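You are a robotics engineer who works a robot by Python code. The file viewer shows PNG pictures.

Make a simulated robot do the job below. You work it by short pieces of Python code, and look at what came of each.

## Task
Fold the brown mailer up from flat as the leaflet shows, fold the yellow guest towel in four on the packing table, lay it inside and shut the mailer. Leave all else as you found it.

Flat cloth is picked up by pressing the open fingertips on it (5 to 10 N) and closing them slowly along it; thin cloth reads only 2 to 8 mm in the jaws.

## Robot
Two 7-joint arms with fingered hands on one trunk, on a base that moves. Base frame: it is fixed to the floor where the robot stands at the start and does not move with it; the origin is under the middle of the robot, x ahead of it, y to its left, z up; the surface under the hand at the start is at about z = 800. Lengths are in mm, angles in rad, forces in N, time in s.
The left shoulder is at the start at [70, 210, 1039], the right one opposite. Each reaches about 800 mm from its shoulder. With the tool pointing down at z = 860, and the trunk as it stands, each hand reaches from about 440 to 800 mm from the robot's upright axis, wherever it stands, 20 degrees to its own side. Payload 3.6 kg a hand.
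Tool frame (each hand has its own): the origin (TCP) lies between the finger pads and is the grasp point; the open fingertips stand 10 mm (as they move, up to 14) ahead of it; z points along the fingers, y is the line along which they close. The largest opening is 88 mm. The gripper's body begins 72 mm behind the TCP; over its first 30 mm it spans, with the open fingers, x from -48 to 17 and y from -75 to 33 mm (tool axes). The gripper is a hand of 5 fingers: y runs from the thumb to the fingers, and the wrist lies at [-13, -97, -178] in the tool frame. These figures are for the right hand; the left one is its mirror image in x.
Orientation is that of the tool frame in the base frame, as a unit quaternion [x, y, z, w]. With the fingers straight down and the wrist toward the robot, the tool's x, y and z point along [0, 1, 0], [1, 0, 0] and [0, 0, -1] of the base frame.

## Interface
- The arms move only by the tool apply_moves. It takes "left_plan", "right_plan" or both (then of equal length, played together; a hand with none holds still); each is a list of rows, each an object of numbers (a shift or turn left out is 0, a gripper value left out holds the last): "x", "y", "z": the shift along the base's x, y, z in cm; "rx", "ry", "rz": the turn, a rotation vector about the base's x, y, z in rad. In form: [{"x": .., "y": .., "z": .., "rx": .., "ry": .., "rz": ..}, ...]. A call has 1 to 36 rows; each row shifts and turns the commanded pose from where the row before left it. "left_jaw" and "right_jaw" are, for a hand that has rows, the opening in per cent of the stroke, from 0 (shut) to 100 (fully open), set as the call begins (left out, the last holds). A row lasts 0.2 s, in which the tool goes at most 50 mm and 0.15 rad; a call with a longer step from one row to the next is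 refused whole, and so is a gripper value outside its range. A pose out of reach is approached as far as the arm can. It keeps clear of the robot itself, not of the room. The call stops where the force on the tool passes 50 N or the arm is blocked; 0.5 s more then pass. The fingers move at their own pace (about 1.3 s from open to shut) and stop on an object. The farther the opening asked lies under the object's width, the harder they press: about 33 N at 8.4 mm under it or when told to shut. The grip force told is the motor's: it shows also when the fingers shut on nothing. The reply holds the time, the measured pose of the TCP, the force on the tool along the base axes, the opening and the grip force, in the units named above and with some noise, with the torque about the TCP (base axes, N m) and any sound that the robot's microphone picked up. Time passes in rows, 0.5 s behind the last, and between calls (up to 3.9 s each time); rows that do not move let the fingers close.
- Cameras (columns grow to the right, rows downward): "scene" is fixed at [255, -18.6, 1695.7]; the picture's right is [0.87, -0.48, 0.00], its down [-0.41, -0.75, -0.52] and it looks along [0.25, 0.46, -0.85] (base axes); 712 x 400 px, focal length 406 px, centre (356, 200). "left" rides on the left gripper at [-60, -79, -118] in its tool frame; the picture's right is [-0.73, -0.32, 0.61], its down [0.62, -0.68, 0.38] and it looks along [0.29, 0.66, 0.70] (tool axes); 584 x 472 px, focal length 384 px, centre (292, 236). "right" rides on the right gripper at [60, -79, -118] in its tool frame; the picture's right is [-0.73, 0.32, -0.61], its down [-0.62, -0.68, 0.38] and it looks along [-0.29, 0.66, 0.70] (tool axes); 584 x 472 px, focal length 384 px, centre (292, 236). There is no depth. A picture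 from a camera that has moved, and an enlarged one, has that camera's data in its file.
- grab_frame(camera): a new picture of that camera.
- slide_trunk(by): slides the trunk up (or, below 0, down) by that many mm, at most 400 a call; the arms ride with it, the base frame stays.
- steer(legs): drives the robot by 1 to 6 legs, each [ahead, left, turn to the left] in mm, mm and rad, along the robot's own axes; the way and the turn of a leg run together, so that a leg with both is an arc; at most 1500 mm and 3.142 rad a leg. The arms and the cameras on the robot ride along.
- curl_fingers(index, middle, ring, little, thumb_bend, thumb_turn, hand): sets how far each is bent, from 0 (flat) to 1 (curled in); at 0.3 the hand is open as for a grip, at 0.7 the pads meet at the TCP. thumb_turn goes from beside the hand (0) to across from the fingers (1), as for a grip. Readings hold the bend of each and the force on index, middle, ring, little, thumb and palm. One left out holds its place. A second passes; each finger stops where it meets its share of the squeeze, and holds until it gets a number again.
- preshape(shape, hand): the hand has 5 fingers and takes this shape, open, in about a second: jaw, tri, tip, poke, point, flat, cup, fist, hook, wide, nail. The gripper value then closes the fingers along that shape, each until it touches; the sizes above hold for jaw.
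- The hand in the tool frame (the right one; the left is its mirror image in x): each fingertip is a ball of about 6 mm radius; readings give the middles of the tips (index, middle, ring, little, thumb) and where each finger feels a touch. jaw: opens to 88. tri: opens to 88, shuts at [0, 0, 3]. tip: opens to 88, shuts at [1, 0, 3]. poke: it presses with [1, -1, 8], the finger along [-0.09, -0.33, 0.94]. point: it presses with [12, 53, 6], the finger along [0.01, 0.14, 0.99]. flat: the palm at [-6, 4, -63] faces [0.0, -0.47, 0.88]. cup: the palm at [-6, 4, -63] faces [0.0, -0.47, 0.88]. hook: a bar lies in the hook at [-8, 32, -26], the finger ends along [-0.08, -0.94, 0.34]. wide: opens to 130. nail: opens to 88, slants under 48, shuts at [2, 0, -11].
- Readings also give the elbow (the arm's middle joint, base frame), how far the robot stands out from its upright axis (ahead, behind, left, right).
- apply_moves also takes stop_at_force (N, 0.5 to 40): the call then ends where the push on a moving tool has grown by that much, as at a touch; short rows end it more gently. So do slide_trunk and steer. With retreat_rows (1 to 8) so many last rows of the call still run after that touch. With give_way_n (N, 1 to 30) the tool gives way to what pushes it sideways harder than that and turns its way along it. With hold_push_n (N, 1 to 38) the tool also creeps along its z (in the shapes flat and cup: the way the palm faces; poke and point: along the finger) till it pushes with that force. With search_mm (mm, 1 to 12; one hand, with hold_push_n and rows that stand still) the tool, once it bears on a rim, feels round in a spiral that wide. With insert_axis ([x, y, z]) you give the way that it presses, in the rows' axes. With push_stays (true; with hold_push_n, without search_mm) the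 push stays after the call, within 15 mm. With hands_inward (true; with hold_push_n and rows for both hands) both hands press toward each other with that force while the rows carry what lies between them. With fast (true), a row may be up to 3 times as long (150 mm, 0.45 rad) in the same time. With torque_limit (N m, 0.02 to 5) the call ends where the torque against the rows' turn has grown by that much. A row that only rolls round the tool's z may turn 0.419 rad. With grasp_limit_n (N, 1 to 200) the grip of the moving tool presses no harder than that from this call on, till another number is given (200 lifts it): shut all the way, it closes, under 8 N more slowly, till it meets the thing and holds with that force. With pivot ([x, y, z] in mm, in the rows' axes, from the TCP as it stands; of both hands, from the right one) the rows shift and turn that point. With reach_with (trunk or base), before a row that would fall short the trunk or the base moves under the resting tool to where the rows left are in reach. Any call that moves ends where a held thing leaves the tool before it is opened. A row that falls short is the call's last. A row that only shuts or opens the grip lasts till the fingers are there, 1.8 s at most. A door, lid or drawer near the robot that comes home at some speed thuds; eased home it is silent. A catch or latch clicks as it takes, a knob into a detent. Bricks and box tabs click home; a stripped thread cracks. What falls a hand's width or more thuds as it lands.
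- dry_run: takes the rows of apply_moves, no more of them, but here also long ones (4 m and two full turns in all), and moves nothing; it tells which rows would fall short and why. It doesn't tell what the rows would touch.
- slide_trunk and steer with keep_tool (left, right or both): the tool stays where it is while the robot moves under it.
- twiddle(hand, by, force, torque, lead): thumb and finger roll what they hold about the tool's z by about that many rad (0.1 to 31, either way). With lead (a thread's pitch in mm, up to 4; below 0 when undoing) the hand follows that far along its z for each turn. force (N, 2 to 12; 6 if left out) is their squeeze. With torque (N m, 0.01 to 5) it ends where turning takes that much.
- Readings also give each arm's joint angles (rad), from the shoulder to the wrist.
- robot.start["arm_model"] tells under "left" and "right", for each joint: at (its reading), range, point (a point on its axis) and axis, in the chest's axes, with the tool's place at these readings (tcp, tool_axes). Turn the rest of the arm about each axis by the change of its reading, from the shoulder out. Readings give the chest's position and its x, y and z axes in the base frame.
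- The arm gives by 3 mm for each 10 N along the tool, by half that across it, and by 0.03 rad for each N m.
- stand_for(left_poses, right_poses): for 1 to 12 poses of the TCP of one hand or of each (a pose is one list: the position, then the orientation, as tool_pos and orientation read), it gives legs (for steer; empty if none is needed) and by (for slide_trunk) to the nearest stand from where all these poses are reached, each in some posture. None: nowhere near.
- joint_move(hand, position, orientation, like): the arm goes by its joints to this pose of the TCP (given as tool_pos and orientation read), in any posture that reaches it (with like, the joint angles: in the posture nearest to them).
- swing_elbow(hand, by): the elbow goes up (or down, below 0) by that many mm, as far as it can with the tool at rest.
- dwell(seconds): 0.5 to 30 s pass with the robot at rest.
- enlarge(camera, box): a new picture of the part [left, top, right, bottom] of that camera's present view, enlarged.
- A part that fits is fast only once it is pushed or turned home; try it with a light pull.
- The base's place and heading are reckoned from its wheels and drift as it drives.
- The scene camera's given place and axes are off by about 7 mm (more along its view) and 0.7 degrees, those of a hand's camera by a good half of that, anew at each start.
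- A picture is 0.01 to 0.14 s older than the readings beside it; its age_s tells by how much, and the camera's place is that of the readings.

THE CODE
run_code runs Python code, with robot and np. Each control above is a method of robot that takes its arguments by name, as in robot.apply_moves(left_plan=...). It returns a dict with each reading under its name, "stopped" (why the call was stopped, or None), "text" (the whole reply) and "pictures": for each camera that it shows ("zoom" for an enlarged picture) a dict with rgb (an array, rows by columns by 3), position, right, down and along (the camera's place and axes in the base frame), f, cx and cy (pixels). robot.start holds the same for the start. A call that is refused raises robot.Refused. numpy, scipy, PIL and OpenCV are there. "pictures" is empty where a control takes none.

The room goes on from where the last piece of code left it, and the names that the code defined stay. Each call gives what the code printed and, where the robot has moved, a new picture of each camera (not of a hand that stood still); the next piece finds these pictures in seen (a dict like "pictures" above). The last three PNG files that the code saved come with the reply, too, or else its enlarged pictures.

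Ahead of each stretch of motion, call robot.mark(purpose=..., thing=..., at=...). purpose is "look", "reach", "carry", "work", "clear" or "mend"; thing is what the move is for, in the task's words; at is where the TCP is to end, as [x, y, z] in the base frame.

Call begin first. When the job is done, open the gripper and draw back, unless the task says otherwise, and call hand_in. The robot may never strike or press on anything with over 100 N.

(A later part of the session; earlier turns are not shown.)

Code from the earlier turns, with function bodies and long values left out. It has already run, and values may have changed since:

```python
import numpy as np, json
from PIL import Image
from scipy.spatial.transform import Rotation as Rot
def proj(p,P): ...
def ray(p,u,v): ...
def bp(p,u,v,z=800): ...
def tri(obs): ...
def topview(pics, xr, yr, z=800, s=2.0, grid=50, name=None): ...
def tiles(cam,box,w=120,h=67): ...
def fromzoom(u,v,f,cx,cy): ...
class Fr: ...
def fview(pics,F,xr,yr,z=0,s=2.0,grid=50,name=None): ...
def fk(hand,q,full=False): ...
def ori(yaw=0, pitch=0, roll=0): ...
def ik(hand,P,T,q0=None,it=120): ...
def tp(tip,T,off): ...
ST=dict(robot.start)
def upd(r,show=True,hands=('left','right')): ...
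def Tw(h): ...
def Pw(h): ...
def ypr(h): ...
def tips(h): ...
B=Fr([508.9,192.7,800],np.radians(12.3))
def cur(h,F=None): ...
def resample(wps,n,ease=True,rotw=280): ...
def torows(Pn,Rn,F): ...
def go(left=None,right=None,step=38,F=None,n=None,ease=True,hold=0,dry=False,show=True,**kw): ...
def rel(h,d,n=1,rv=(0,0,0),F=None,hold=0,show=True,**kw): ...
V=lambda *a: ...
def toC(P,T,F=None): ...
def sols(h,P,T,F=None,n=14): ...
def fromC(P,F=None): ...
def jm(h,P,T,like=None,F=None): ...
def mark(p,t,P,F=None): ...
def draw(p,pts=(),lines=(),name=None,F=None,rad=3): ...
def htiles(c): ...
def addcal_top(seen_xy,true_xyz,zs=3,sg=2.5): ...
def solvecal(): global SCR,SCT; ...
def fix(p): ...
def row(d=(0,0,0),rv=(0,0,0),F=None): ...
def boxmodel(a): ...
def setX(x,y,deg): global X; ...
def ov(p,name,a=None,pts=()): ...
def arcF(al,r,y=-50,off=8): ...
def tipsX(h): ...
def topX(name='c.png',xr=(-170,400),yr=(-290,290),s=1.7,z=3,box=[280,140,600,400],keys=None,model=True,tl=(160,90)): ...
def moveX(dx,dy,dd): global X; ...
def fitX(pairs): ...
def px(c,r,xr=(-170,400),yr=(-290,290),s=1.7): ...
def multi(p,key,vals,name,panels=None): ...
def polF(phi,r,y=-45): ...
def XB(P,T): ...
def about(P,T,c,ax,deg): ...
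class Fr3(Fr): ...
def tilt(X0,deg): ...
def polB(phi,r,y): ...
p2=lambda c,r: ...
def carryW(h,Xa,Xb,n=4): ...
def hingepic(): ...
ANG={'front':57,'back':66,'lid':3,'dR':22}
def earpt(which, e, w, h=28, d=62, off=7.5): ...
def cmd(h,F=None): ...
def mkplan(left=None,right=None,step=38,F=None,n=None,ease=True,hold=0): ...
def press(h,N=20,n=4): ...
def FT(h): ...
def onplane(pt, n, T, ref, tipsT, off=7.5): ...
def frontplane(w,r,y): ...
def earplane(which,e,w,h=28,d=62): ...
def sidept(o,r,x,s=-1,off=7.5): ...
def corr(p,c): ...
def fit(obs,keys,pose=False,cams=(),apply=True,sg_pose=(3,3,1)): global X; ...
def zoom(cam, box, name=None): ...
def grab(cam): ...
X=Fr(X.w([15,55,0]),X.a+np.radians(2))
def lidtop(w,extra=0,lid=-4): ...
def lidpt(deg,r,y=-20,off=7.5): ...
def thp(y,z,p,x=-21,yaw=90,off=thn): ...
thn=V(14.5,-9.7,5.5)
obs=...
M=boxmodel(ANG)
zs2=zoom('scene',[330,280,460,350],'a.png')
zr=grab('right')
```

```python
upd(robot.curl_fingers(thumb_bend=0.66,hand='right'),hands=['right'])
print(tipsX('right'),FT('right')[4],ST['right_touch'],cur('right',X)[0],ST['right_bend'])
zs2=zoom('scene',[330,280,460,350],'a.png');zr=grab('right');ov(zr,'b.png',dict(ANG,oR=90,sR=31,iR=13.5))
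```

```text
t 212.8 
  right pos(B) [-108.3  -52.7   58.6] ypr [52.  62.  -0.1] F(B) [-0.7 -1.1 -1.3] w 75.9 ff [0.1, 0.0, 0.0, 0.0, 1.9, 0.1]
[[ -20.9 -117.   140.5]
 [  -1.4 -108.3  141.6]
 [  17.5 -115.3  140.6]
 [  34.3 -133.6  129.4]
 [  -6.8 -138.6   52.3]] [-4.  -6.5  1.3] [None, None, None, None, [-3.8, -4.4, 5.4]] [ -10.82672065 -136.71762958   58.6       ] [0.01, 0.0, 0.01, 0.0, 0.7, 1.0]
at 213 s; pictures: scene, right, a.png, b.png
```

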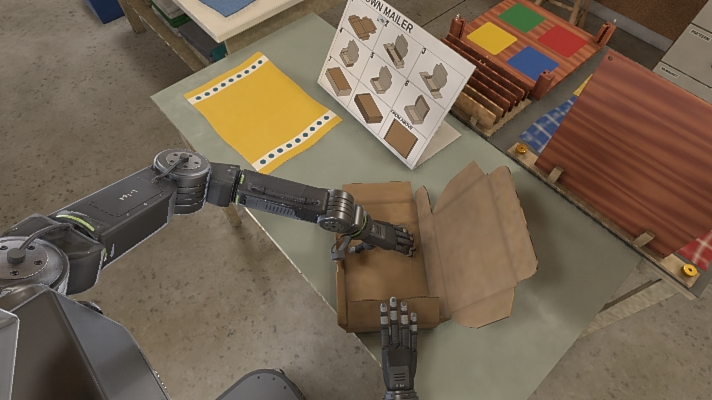

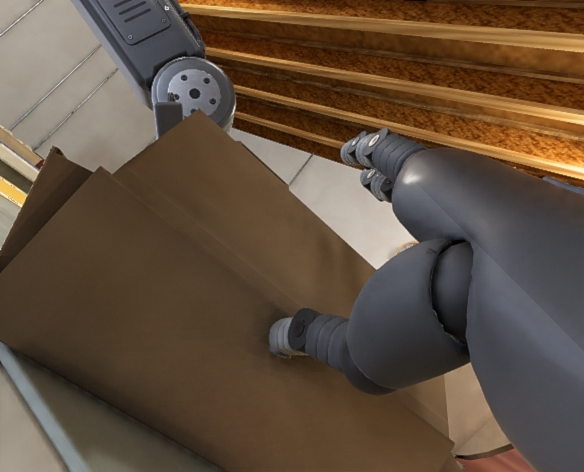

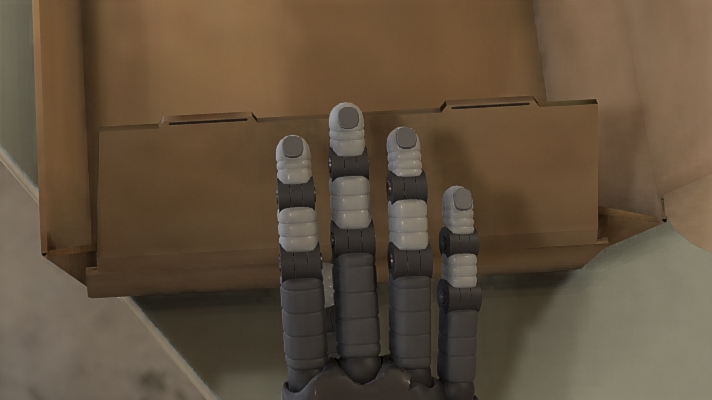

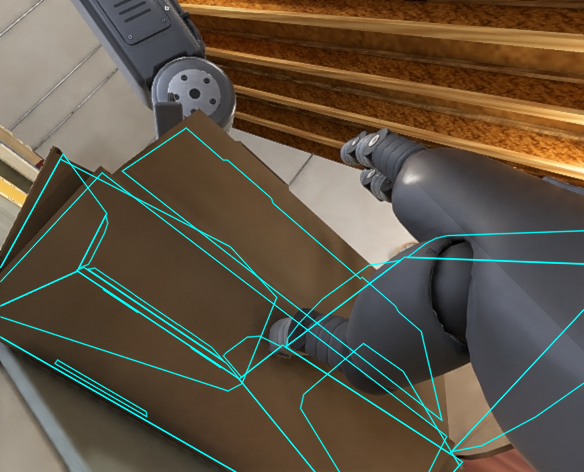

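```python
obs=[(zs2,None,(100,128),'iR',1),(zs2,None,(596,102),'iR',10),(zs2,None,(87,270),'oR',1),(zs2,None,(607,241),'oR',2),(zs2,None,(44,254),'front',1),(zs2,None,(666,220),'back',1),
(zr,None,(53,147),'front',1),(zr,None,(101,168),'oR',1),(zr,None,(197,109),'iR',1),
(zs2,None,(96,249),'efR',(4,5)),(zs2,None,(600,211),'ebR',(4,5))]
ANG.update(back=68,oR=86,sR=30,iR=13)
fit(obs,['front','back','oR','sR','iR','efR','ebR'],pose=True,sg_pose=(1,1,.5))
ov(zs2,'c.png');M=boxmodel(ANG);print(M['iR'][[0,1]],M['efR'][[3,4,5]],M['ebR'][[3,4,5]])
def wallco(p,key='iR'):
    M=boxmodel(ANG)[key];H=M[0][1:];d=M[1][1:]-H;d/=np.linalg.norm(d);n=V(-d[1],d[0]) if key=='iR' else V(d[1],-d[0])
    return np.round([(p[1:]-H)@d,(p[1:]-H)@n],1)
P,T=cur('right',X)
for t in [(89,-17),(81,-10),(72,-4),(62,0.5),(50,3),(45,3)]: print(t,wallco(P+T@V(-9,*t)))
```

```text
{'front': 73.8, 'back': 65.1, 'oR': 84.9, 'sR': 30.7, 'iR': 10.3, 'efR': 90.1, 'ebR': 96.8} pose [-0.4  0.   0. ] -0.02 {}
res [1.3 1.6 1.  1.1 0.8 0.4 0.9 0.7 0.9 0.  0.1]
[[ -94.         -130.78323682   67.07007255]
 [ -91.          -97.09533237  113.66808853]] [[ -22.28737274 -125.83690039   67.33696758]
 [ -49.3633602  -125.88220583   70.92707203]
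 [-112.89917738 -126.           56.63770326]] [[  32.20978862 -115.36127833   76.72397031]
 [  59.35824061 -118.31647879   76.24611604]
 [ 119.58407052 -126.           52.69164909]]
(89, -17) [75.5 28.9]
(81, -10) [68.5 20.8]
(72, -4) [60.4 13.7]
(62, 0.5) [51.1  7.8]
(50, 3) [39.6  3.7]
(45, 3) [34.6  3. ]
at 213 s; pictures: c.png
```

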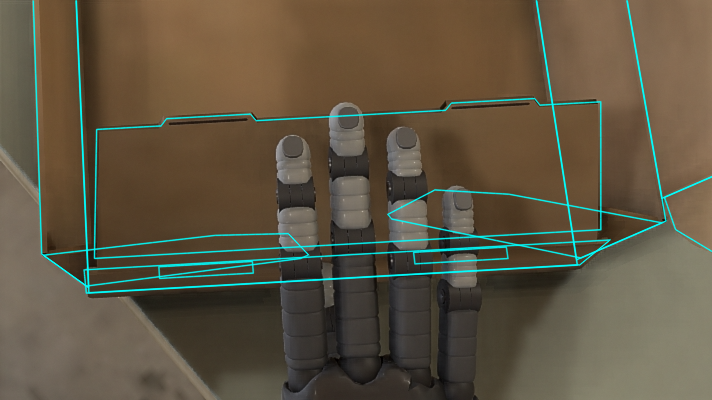

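```python
upd(robot.curl_fingers(index=0.3,middle=0.3,ring=0.3,little=0.3,hand='right'),hands=['right'])
print(tipsX('right'),FT('right'),ST['right_touch'],[wallco(t) for t in tipsX('right')[:3]])
ok=max(ST['right_finger forces'])<6 and all(wallco(t)[0]<50 for t in tipsX('right')[:3])
print(ok)
if ok:
    thn=FT('right')[4]
    wp=[thp(-140,51,45,x=-6,off=thn),thp(-141,49,30,x=-6,off=thn),thp(-141,48,17,x=-6,off=thn)]
    go(right=wp,F=X,step=30,hold=1)
    print(tipsX('right'),FT('right')[4],ST['right_touch'])
zs2=zoom('scene',[330,280,460,350],'a.png');zr=grab('right');Image.fromarray(zr['rgb']).save('b.png')
```

```text
t 214.2 
  right pos(B) [-108.2  -52.7   58.8] ypr [52.2 62.  -0.2] F(B) [-1.2 -1.6 -0.6] w 42.0 ff [0.0, 0.1, 0.0, 0.0, 2.0, 0.0]
[[ -14.5 -110.7  103.2]
 [  -1.9 -105.3  108.9]
 [  13.4 -112.9  102.6]
 [  25.8 -128.   107.8]
 [  -6.3 -138.5   52.5]] [[  4.1  51.4   2. ]
 [ -8.5  58.9   4.1]
 [-23.8  49.8   0.4]
 [-36.2  47.3 -15.4]
 [ -4.   -6.5   1.3]] [None, None, None, None, [-2.4, -7.4, 8.2]] [array([41. ,  4.9]), array([48.8,  3.9]), array([39.3,  6.3])]
True
t 216.9 right joints allow a turn about the tool's z of: [1.222, -4.363]
  right pos(B) [-109.   -51.3   54.9] ypr [52.3 17.8 -0.4] F(B) [-2.6 -0.8  9.8] w 39.0 ff [0.0, 9.5, 0.1, 0.0, 0.0, 0.1]
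[[ -17.1  -88.1   67.6]
 [  -0.8  -88.    63.6]
 [  11.8  -88.5   69.9]
 [  24.1  -95.7   84.2]
 [  -7.9 -138.2   53.9]] [-3.9 -2.3  0.3] [None, [-10.1, 49.9, 12.8], None, None, None]
at 217 s; pictures: scene, right, a.png, b.png
```

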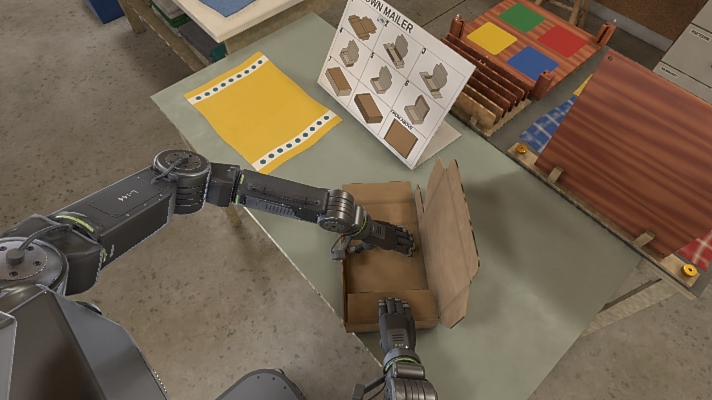

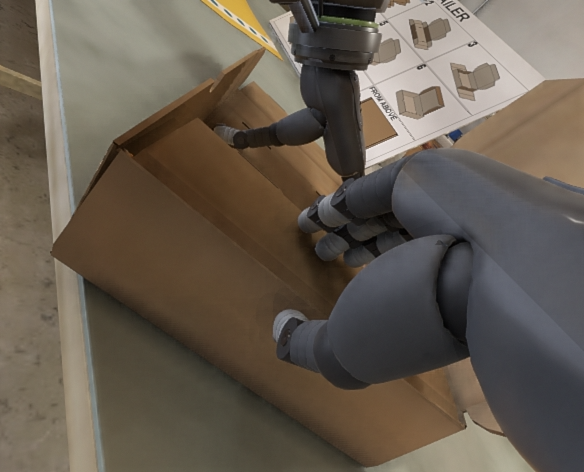

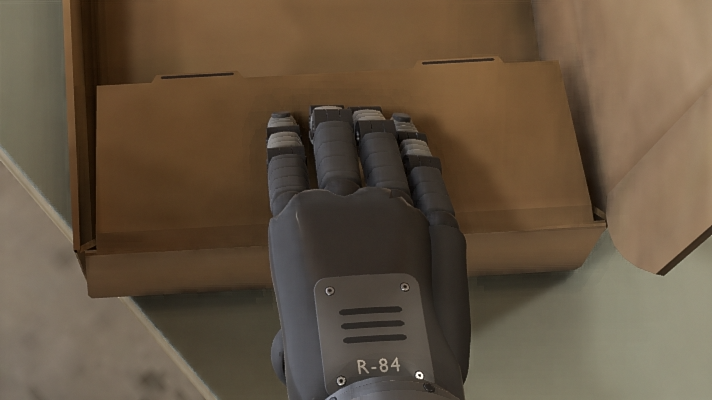

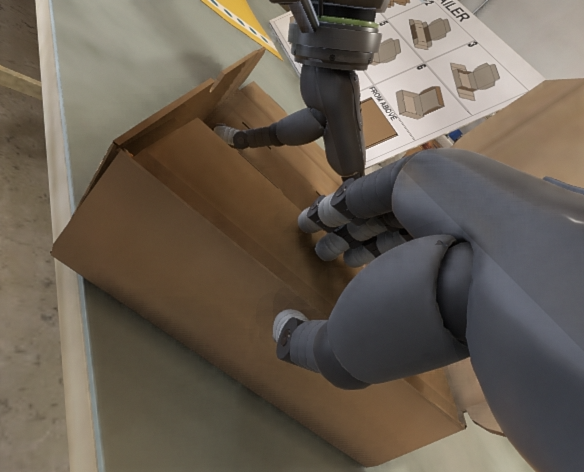

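```python
z3=zoom('scene',[420,305,460,335],'a.png');z4=zoom('scene',[330,310,370,340],'b.png');z5=zoom('right',[80,90,200,200],'c.png')
print(ST['left_force'],ST['left_finger forces'])
```

```text
[0.5, 0.9, 17.5] [0.0, 9.2, 0.0, 0.0, 7.7, 0.1]
at 217 s; pictures: a.png, b.png, c.png
```

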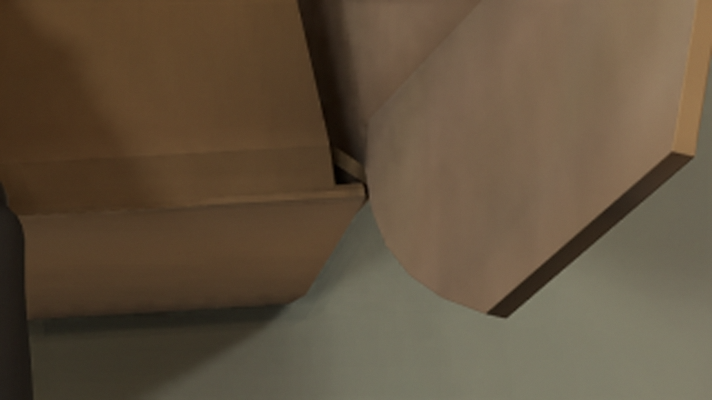

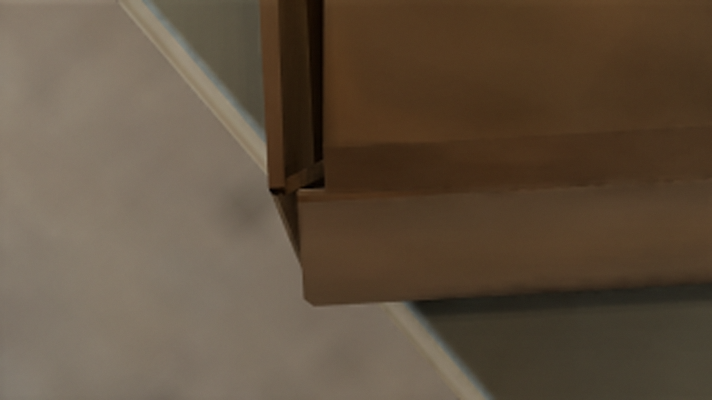

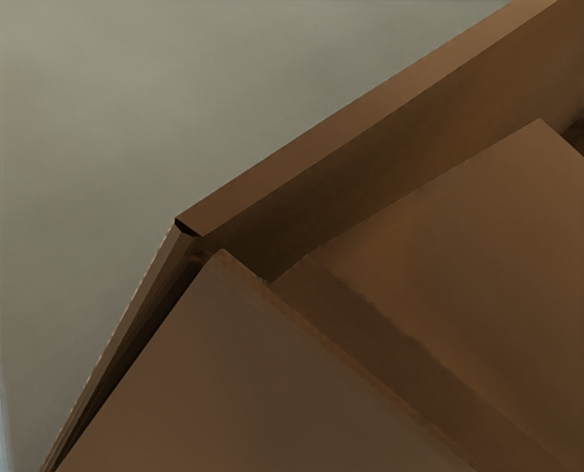

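```python
obs=[(zs2,None,(97,86),'iR',1),(zs2,None,(557,61),'iR',10),(z4,None,(299,194),'oR',1),(z3,None,(363,190),'oR',2),(z4,None,(277,191),'front',1),(z4,None,(324,150),'iR',0),(z3,None,(328,147),'iR',11),
(z5,None,(188,226),'front',1),(z5,None,(218,254),'oR',1),(z5,None,(541,119),'iR',1),(zr,None,(52,252),'oR',0),(zr,None,(465,424),'oR',2),(zr,None,(365,468),'oR',3),(z3,None,(368,180),'back',1),
(z4,None,(323,167),'efR',(4,5)),(z3,None,(333,154),'ebR',(4,5))]
ANG.update(back=86,front=86,oR=92,sR=55,iR=38,efR=112,ebR=125)
fit(obs,['front','back','oR','sR','iR','efR','ebR'],pose=True,sg_pose=(1,1,.5))
ov(zs2,'a.png');ov(z3,'b.png');ov(z4,'c.png');M=boxmodel(ANG);print(M['iR'][[0,1]],M['efR'][[1,3,4,5]],M['ebR'][[1,3,4,5]],[wallco(t) for t in tipsX('right')[:3]])
```

```text
{'front': 86.7, 'back': 88.7, 'oR': 91.1, 'sR': 62.6, 'iR': 30.0, 'efR': 115.8, 'ebR': 138.8} pose [0.5 0.2 0. ] -0.02 {}
res [0.6 2.4 0.7 1.3 0.6 0.6 2.  1.6 1.6 1.8 1.7 1.7 1.6 0.4 0.1 0.3]
[[ -94.         -121.46888107   64.5503951 ]
 [ -91.          -64.08651483   60.87424964]] [[ -19.83850369  -88.63177744    9.29725827]
 [ -18.45814506  -86.89372058   48.43897219]
 [ -41.56353661  -97.75657597   58.14151071]
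 [-100.23946833 -126.           58.80787156]] [[  39.39429806  -61.32659831    6.15976787]
 [  37.60336022  -58.31853312   44.20900026]
 [  54.32250033  -77.11894058   54.83985315]
 [  97.24524588 -126.           57.88615331]] [array([32.9,  5.2]), array([33.3,  1.2]), array([32.4,  7.4])]
at 217 s; pictures: a.png, b.png, c.png
```

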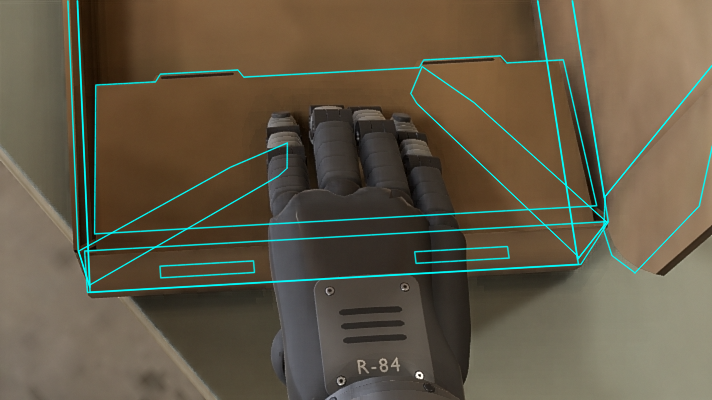

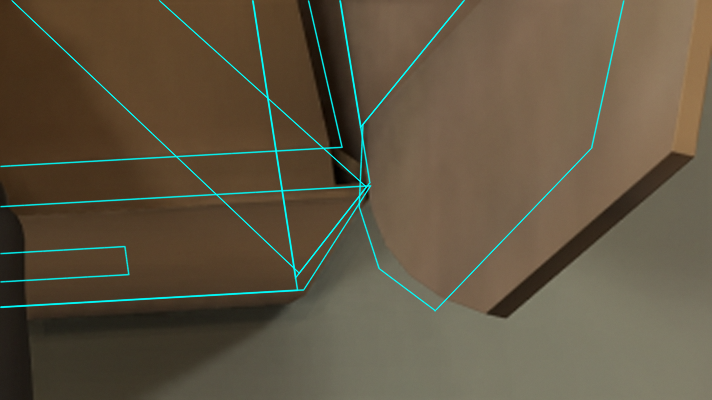

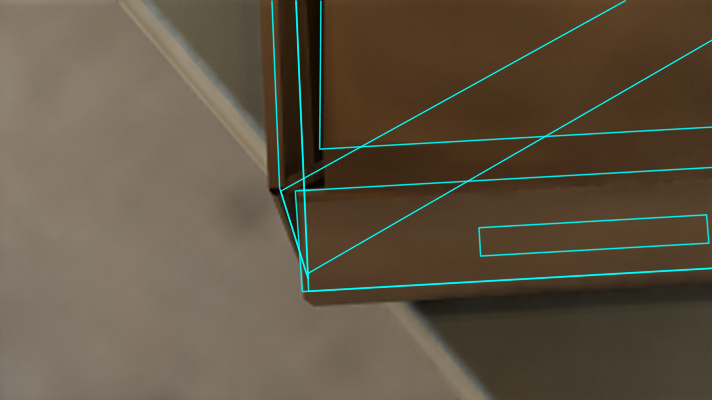

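```python
thn=FT('right')[4];tt=tipsX('right')[4]
Tl=ori(8,0);P0,T0=cur('left',X)
wl=[(P0+V(0,0,30),T0),(V(-12,35,62),ori(-3,0)),(V(-56,-22,62),Tl),(V(-58,-28,36),Tl)]
Pr,Tr=cmd('right',X)
wr=[thp(tt[1],tt[2]-2,26,x=tt[0],off=thn)]
mark('mend','front wall of the mailer, upright to free its ear',V(-40,-28,35),X)
r=go(left=wl,right=wr,F=X,step=34)
if not r['stopped']:
    go(left=[(V(-40,-28,35),Tl)],F=X,step=7,ease=False,hold=1)
print(tipsX('right'),tipsX('left'),ST['left_touch'])
z4=zoom('scene',[330,310,370,340],'a.png');z5=zoom('right',[60,70,220,220],'b.png');zs=zoom('scene',[320,150,530,350],'c.png')
```

```text
t 218.9 left joints allow a turn about the tool's z of: [2.618, -0.524] | right joints allow a turn about the tool's z of: [0.873, -4.712]
  left pos(B) [-78.9  63.8  32.5] ypr [-30.4  -0.1  -0.2] F(B) [-0.7 -0.1  0.4] w 130.1 ff [0.0, 0.0, 0.0, 0.0, 0.0, 0.0]
  right pos(B) [-108.3  -52.1   54. ] ypr [52.  26.4  0.1] F(B) [-0.7 -0.6  1.5] w 47.3 ff [0.1, 0.1, 1.5, 0.1, 0.0, 0.0]
t 220.4 left joints allow a turn about the tool's z of: [2.443, -0.524]
  left pos(B) [-66.3  50.7  36. ] ypr [-30.   -0.2  -0.3] F(B) [0.1 1.9 1.3] w 130.1 ff [0.0, 0.1, 0.0, 0.0, 2.1, 0.0]
[[ -16.1  -89.8   74.7]
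 [  -4.   -85.7   76.5]
 [  11.8  -89.8   76.2]
 [  24.9 -100.7   88.6]
 [  -7.4 -138.1   52.5]] [[  28.5  -24.5   47.9]
 [  27.8  -11.    47.1]
 [  25.7    2.9   49.8]
 [  18.8   18.5   68.7]
 [-111.6  -39.3   48.6]] [None, None, None, None, [0.2, -46.4, -23.9]]
at 220 s; pictures: scene, right, left, a.png, b.png, c.png
```

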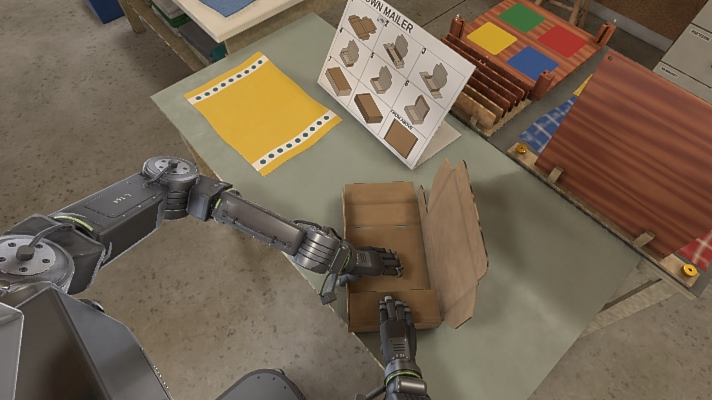

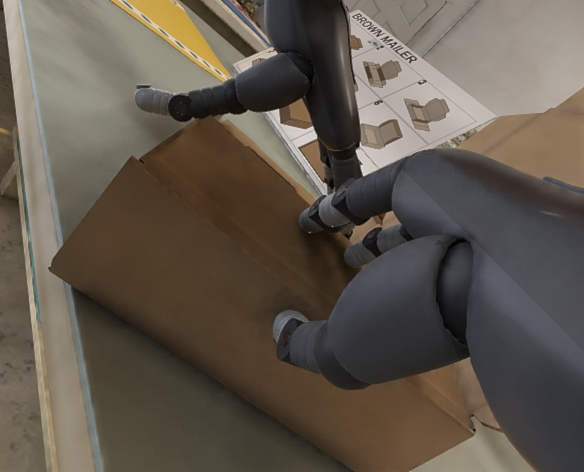

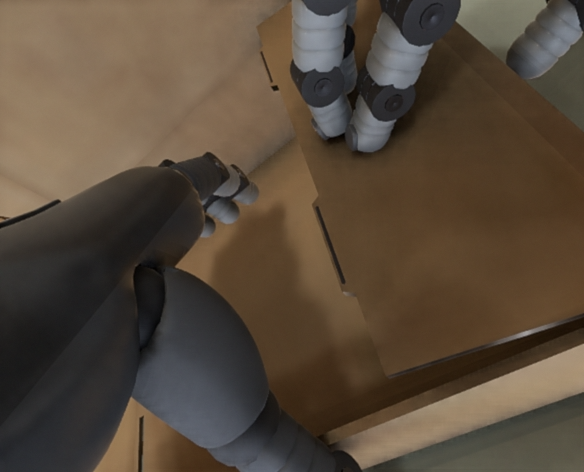

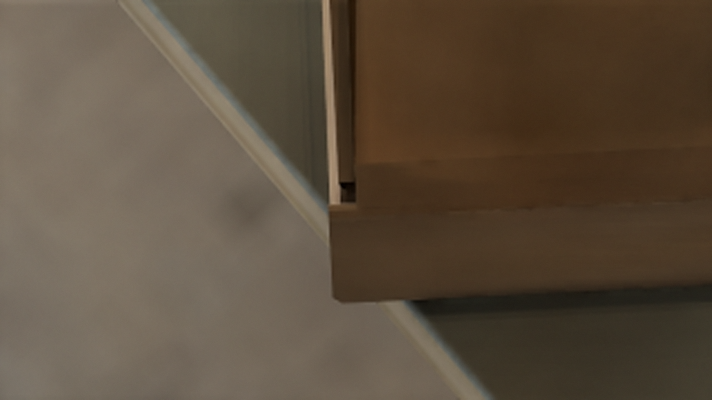

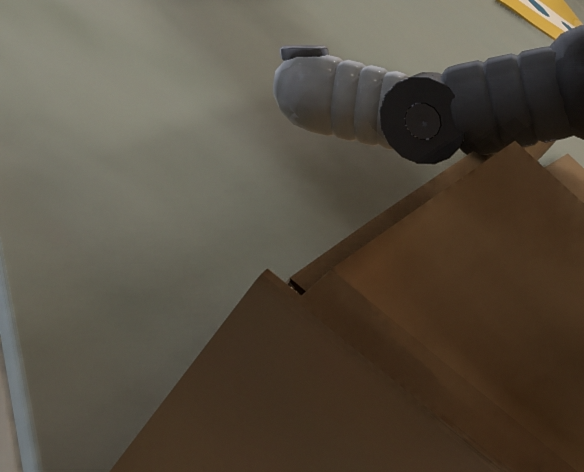

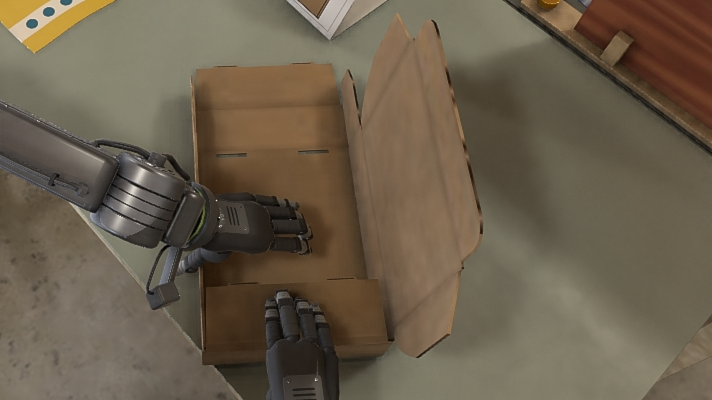

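```python
zl=grab('left');zr=grab('right')
obs=[(z4,None,(331,208),'oR',1),(z4,None,(358,164),'iR',0),(z4,None,(347,184),'front',1),(z5,None,(266,272),'oR',1),(z5,None,(297,284),'front',1),(z5,None,(515,143),'iR',1),
(zr,None,(50,268),'oR',0),(zr,None,(472,432),'oR',2),(zl,None,(388,375),'iR',1),(zl,None,(260,27),'iR',10),
(zs,None,(196,70),'iL',1),(zs,None,(331,64),'iL',10),(zs,None,(216,156),'slotL0',0),(zs,None,(329,151),'slotL1',1),(zs,None,(464,264),'lid',1),(zs,None,(413,41),'lid',2),(zs,None,(376,279),'iR',10)]
ANG.update(back=83,front=91,oR=92,sR=55,iR=25,efR=92,ebR=130)
fit(obs,['front','back','lid','oR','sR','iR'],pose=True,sg_pose=(5,5,3))
print(B.l(X.o),np.degrees(X.a-B.a));ov(zs,'a.png');ov(zl,'b.png');print(lidtop(ANG['back'],lid=ANG['lid']),tipsX('right'))
z3=zoom('scene',[420,305,460,335],'c.png')
```

```text
{'front': 92.1, 'back': 104.2, 'lid': -27.1, 'oR': 88.7, 'sR': 30.1, 'iR': 53.1} pose [ 4.9 -0.5  0. ] -0.12 {}
res [0.6 2.2 0.3 2.2 2.7 2.4 1.8 0.9 2.7 3.6 3.4 3.1 1.4 0.9 3.6 2.6 3.6]
[-11.8199076   45.03459155   0.        ] -38.14522708602137
[135.51775999   0.         294.03185695] [[ -20.8  -89.4   74.7]
 [  -8.7  -85.3   76.5]
 [   7.1  -89.3   76.2]
 [  20.2 -100.2   88.6]
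 [ -12.1 -137.6   52.5]]
at 220 s; pictures: a.png, b.png, c.png
```

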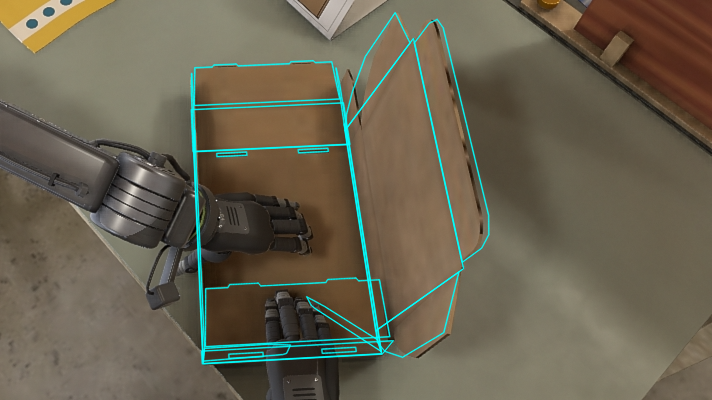

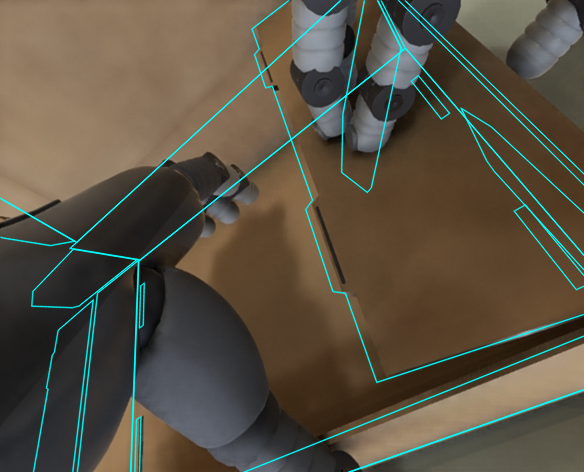

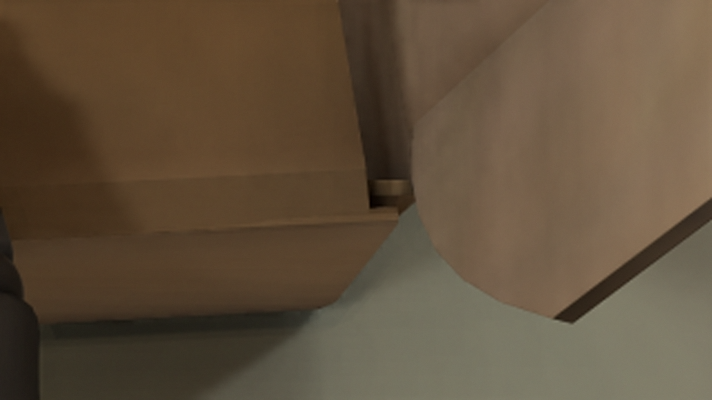

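```python
ANG.update(back=83,lid=-2,ebR=93,efR=92)
Pl,Tl=cur('left',X);c=Pl+Tl@V(0.2,-46.4,-23.9)
ax=Tl[:,0]
for d in np.arange(10,30,0.5):
    P2,T2=about(Pl,Tl,c,ax,d)
    zt=(P2+FT('left')[:3]@T2.T)[:,2].min()
    if zt<7.0: break
print(d,P2,zt,c)
P2=P2+V(-2,0,0)
thn=FT('right')[4]
mark('reach','base of the mailer, to hold it',P2,X)
go(left=[(P2,T2)],F=X,step=20)
press('left',12,3);print(tipsX('left'),ST['left_touch'])
wr=[thp(-136,50,14,x=-9,off=thn),thp(-135.5,46,4,x=-8,off=thn),thp(-135.5,41,0,x=-8,off=thn)]
mark('work','right inner wall of the mailer, roll it down',wr[-1][0],X)
go(right=wr,F=X,step=20,hold=1)
print(tipsX('right'),FT('right'),ST['right_touch'])
zs2=zoom('scene',[330,280,460,350],'a.png');zl=grab('left');Image.fromarray(zl['rgb']).save('b.png')
```

```text
20.5 [-57.59335174 -30.90304305  21.30423494] 6.755741123295792 [-92.24688966 -35.4968851   60.06296202]
t 222.2 left joints allow a turn about the tool's z of: [1.396, -1.571]
  left pos(B) [-76.9  58.1  23. ] ypr [-30.  -19.9  -0. ] F(B) [-0.  -0.6  3.7] w 130.0 ff [0.0, 3.6, 0.0, 0.1, 0.6, 0.0]
t 223.5 left joints allow a turn about the tool's z of: [1.396, -1.571]
  left pos(B) [-75.2  57.4  21.6] ypr [-29.7 -19.    0.1] F(B) [-1.7  0.8 11.2] w 129.8 ff [0.0, 9.9, 0.0, 0.0, 1.7, 0.0]
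[[  12.6  -23.8   10.2]
 [  12.7   -9.3    9.1]
 [  10.1    3.6   11.9]
 [   9.5   19.9   31.4]
 [-118.8  -39.2   56.7]] [None, [7.7, 75.0, -6.0], None, None, [-0.9, -46.1, -24.4]]
STOPPED: stopped in row 3 (right hand): the held thing left the tool; the commanded pose is now the measured one
t 224.5 right joints allow a turn about the tool's z of: [1.047, -4.712] | stopped in row 3 (right hand): the held thing left the tool; the commanded pose is now the measured one
  right pos(B) [-108.   -51.3   54.1] ypr [51.6 25.3  0.4] F(B) [0.6 0.1 2.6] w 42.0 ff [0.1, 2.5, 0.0, 0.0, 0.0, 0.0]
[[ -20.7  -86.4   76.3]
 [  -6.7  -89.    73.8]
 [   8.4  -88.8   75.8]
 [  20.3  -99.    88. ]
 [ -12.7 -137.3   52.6]] [[  4.8  53.5   0.8]
 [ -9.2  50.2   1.9]
 [-24.3  51.3   0.1]
 [-36.2  47.3 -15.4]
 [ -3.5  -2.6   0.4]] [None, [-10.0, 51.1, 8.6], None, None, None]
at 224 s; pictures: scene, left, a.png, b.png
```

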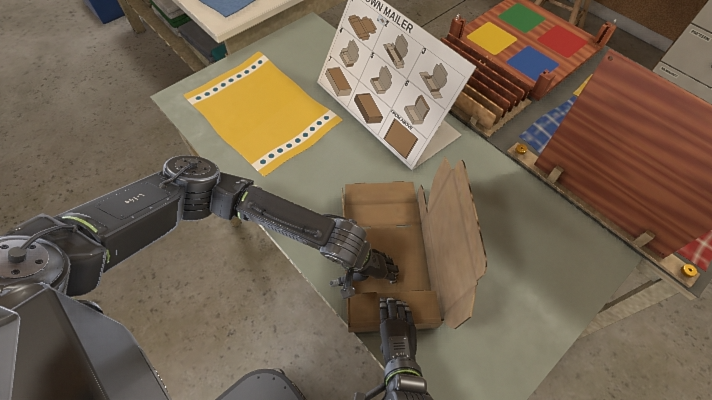

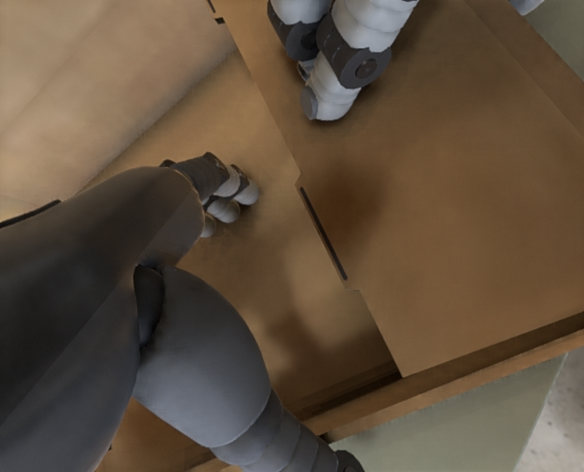

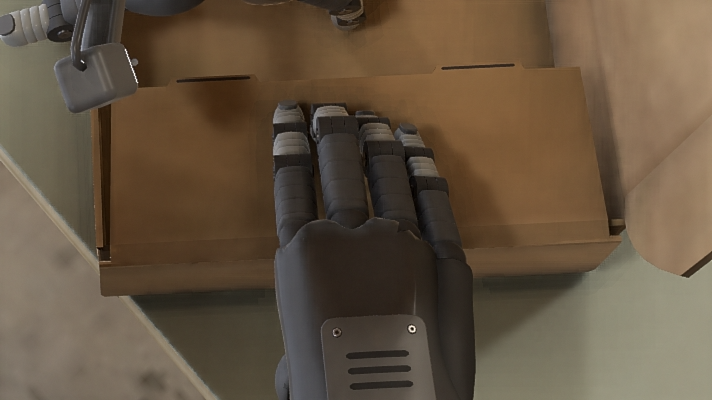

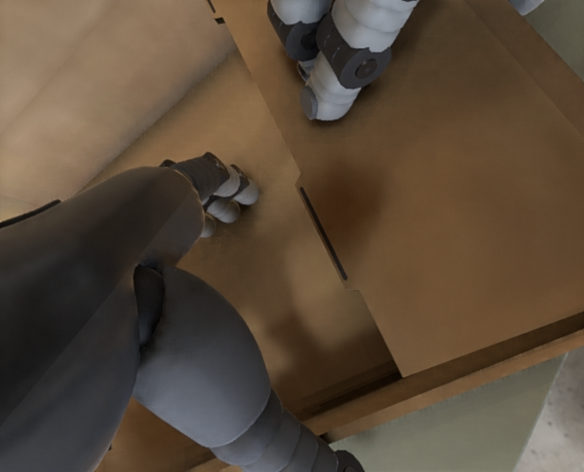

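```python
def gor(h,wps,F=None,tries=4,**kw):
    wps=list(wps)
    for k in range(tries):
        P0,T0=cur(h,F)
        r=go(**{h:wps},F=F,**kw)
        if not r['stopped'] or 'held thing left' not in r['stopped']: return r
        P,T=cur(h,F)
        D=lambda a,b:np.linalg.norm(a[0]-b[0])+250*Rot.from_matrix(a[1]@b[1].T).magnitude()
        L=[(P0,T0)]+wps
        i=int(np.argmin([D(L[j],(P,T))+D((P,T),L[j+1])-D(L[j],L[j+1]) for j in range(len(wps))]))
        wps=wps[i:]
    return r
gor('right',wr,X,step=22,hold=1)
print(tipsX('right'),FT('right'),ST['right_touch'],ST['left_force'])
zs2=zoom('scene',[330,280,460,350],'a.png');zl=grab('left');Image.fromarray(zl['rgb']).save('b.png')
```

```text
t 226.7 right joints allow a turn about the tool's z of: [0.698, -2.967]
  right pos(B) [-103.2  -52.2   41. ] ypr [52.2  0.  -0.1] F(B) [0.7 1.9 3.4] w 38.7 ff [1.3, 2.1, 0.0, 0.0, 0.0, 0.0]
[[ -17.7  -82.9   39.1]
 [  -1.8  -83.6   37.6]
 [  12.2  -81.5   41. ]
 [  24.1  -85.4   56.5]
 [  -8.3 -135.5   40.6]] [[  5.6  50.    1.9]
 [-10.2  49.3   3.4]
 [-24.3  51.3   0.1]
 [-36.2  47.3 -15.4]
 [ -3.5  -2.6   0.4]] [[5.5, 47.3, 6.5], [-10.1, 46.5, 7.2], None, None, None] [-1.1, 0.7, 12.3]
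at 227 s; pictures: scene, right, a.png, b.png
```

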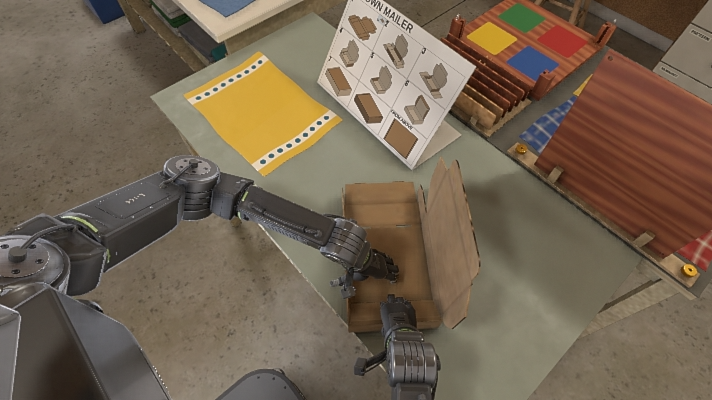

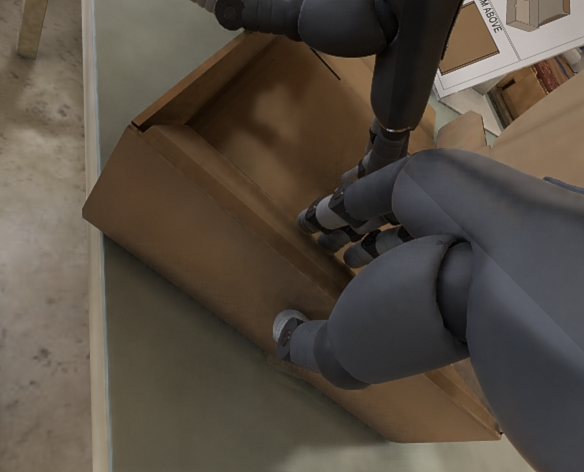

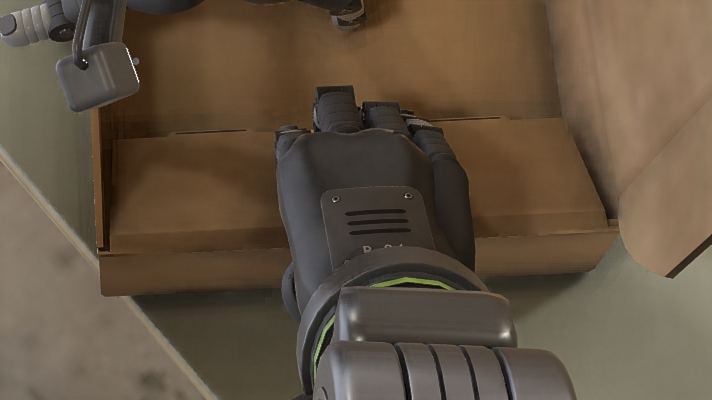

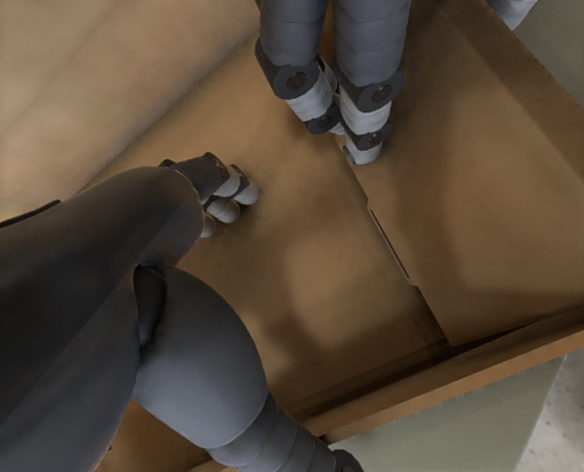

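```python
upd(robot.curl_fingers(index=0.52,middle=0.52,ring=0.52,little=0.4,hand='right'),hands=['right'])
print(tipsX('right'),ST['right_touch'])
if max(ST['right_finger forces'])<10:
    P,T=cmd('right',X)
    gor('right',[(V(P[0],P[1],27),T)],X,step=10,ease=False)
    print(tipsX('right'),ST['right_touch'])
zs2=zoom('scene',[330,280,460,350],'a.png');zl=grab('left');Image.fromarray(zl['rgb']).save('b.png')
```

```text
t 227.9 
  right pos(B) [-103.9  -52.3   40.8] ypr [52.3 -0.3 -0.1] F(B) [2.7 4.  1. ] w 36.0 ff [0.0, 1.8, 4.4, 0.1, 3.0, 0.0]
[[ -17.   -87.2   37.5]
 [  -3.9 -108.5   39.6]
 [  10.9 -109.1   39.3]
 [  23.7  -92.9   52.5]
 [  -8.2 -136.9   40.6]] [None, [-8.6, 20.4, 2.8], [-22.7, 20.9, 3.9], None, [-4.4, 0.5, -0.3]]
t 228.8 right joints allow a turn about the tool's z of: [0.873, -2.967]
  right pos(B) [-102.4  -51.1   34. ] ypr [52.3  0.5 -0.5] F(B) [ 2.2  4.5 17. ] w 35.7 ff [0.1, 3.8, 9.4, 0.0, 4.5, 0.0]
[[ -16.5  -85.3   31.3]
 [  -4.5 -106.4   33.3]
 [  11.2 -107.1   33. ]
 [  24.   -91.2   46.5]
 [  -7.3 -134.7   33.9]] [None, [-8.4, 20.9, 3.0], [-22.8, 21.1, 2.8], None, [-3.6, 2.1, -0.8]]
at 229 s; pictures: scene, right, a.png, b.png
```

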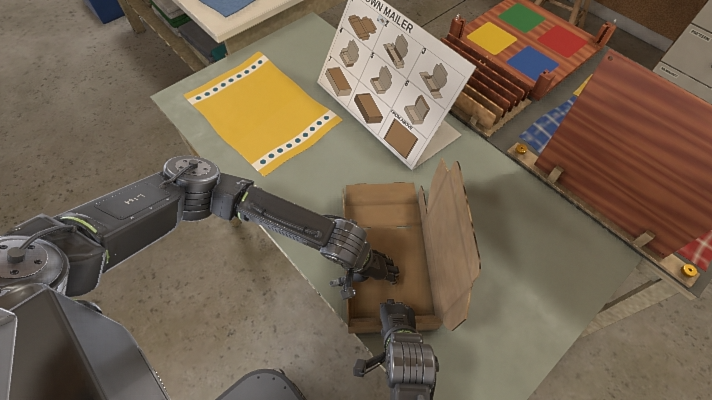

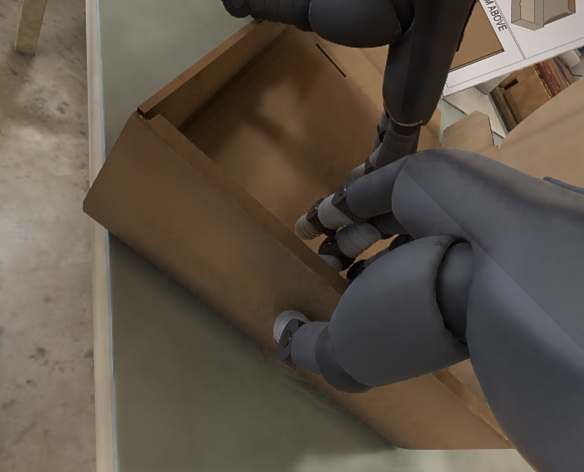

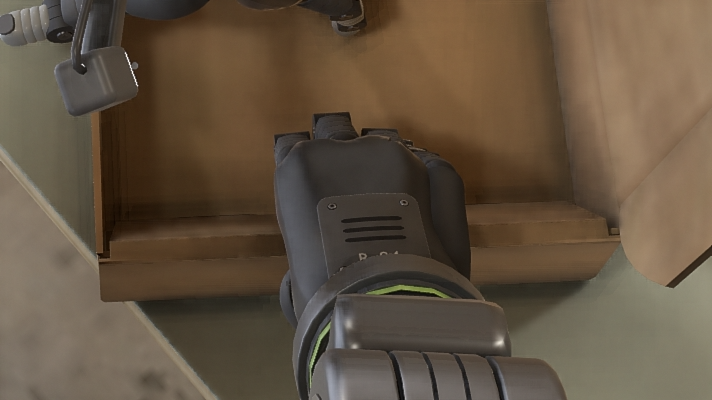

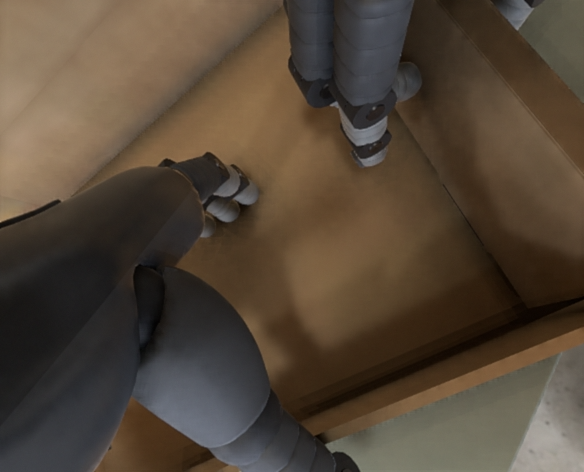

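```python
mark('work','right inner wall of the mailer, squeeze it out till the tabs click',cur('right',X)[0],X)
r=upd(robot.apply_moves(right_plan=[row((0,1,5),F=X),{},{},{}],right_jaw=0),hands=['right'])
print(tipsX('right'),ST['right_touch'],ST['right_gripper_force'],ST['right_shape'])
zs2=zoom('scene',[330,280,460,350],'a.png');zl=zoom('left',[344,0,584,360],'b.png')
```

```text
t 230.2 right joints allow a turn about the tool's z of: [1.047, -2.967]
  right pos(B) [-102.6  -52.2   31.4] ypr [52.2 -0.2 -0.1] F(B) [ 3.   3.9 -0.1] w 32.7 ff [3.5, 1.6, 0.7, 0.1, 0.1, 0.0]
[[ -16.1 -106.    28.1]
 [  -2.9 -104.3   28.3]
 [  11.4 -105.2   30.9]
 [  24.9 -106.2   41.1]
 [ -12.2 -140.1   31.4]] [[4.6, 23.6, 5.1], [-9.1, 23.8, 4.5], [-23.2, 21.6, 1.9], None, None] 32.8 wide
at 230 s; pictures: scene, right, a.png, b.png
```

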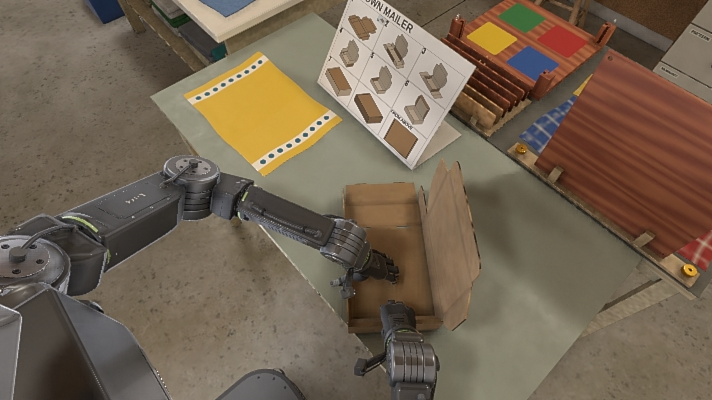

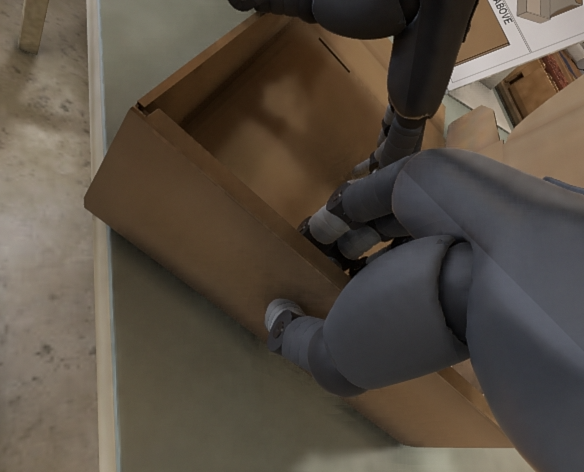

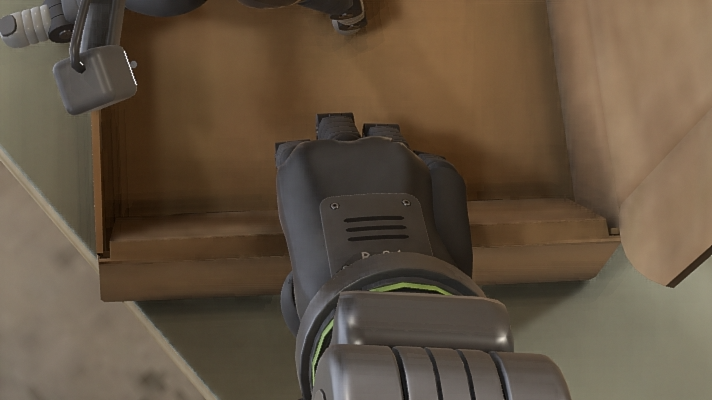

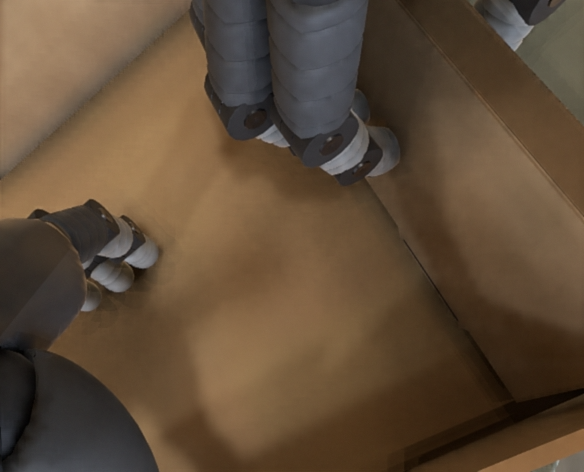

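```python
print(cur('right',X)[0],cmd('right',X)[0])
r=upd(robot.apply_moves(right_plan=[row((0,2.5,1),F=X),row((0,2,0),F=X),{},{},{}]),hands=['right'])
print(tipsX('right'),ST['right_touch'],ST['right_gripper_force'],ST['right_shape'],cur('right',X)[0])
zs2=zoom('scene',[330,280,460,350],'a.png');zl=zoom('left',[344,0,584,360],'b.png')
```

```text
[ -11.29595755 -132.56727755   31.4       ] [ -11.28519999 -133.31203514   31.42708728]
t 232.1 right joints allow a turn about the tool's z of: [0.873, -2.967]
  right pos(B) [-101.6  -51.5   30.9] ypr [52.3 -0.2  0.1] F(B) [-4.3 -5.  -0.7] w 18.6 ff [11.3, 3.9, 2.3, 0.1, 23.4, 0.0]
[[ -15.2 -114.9   28.6]
 [  -2.5 -113.2   28.9]
 [  12.2 -113.5   30.4]
 [  25.1 -109.8   40.9]
 [ -11.9 -130.2   32.4]] [[3.9, 13.9, 2.6], [-8.4, 13.6, 2.3], [-23.4, 14.4, -0.6], None, [1.4, 5.2, -2.7]] 32.8 wide [ -10.96832508 -131.40854679   30.9       ]
at 232 s; pictures: scene, right, a.png, b.png
```

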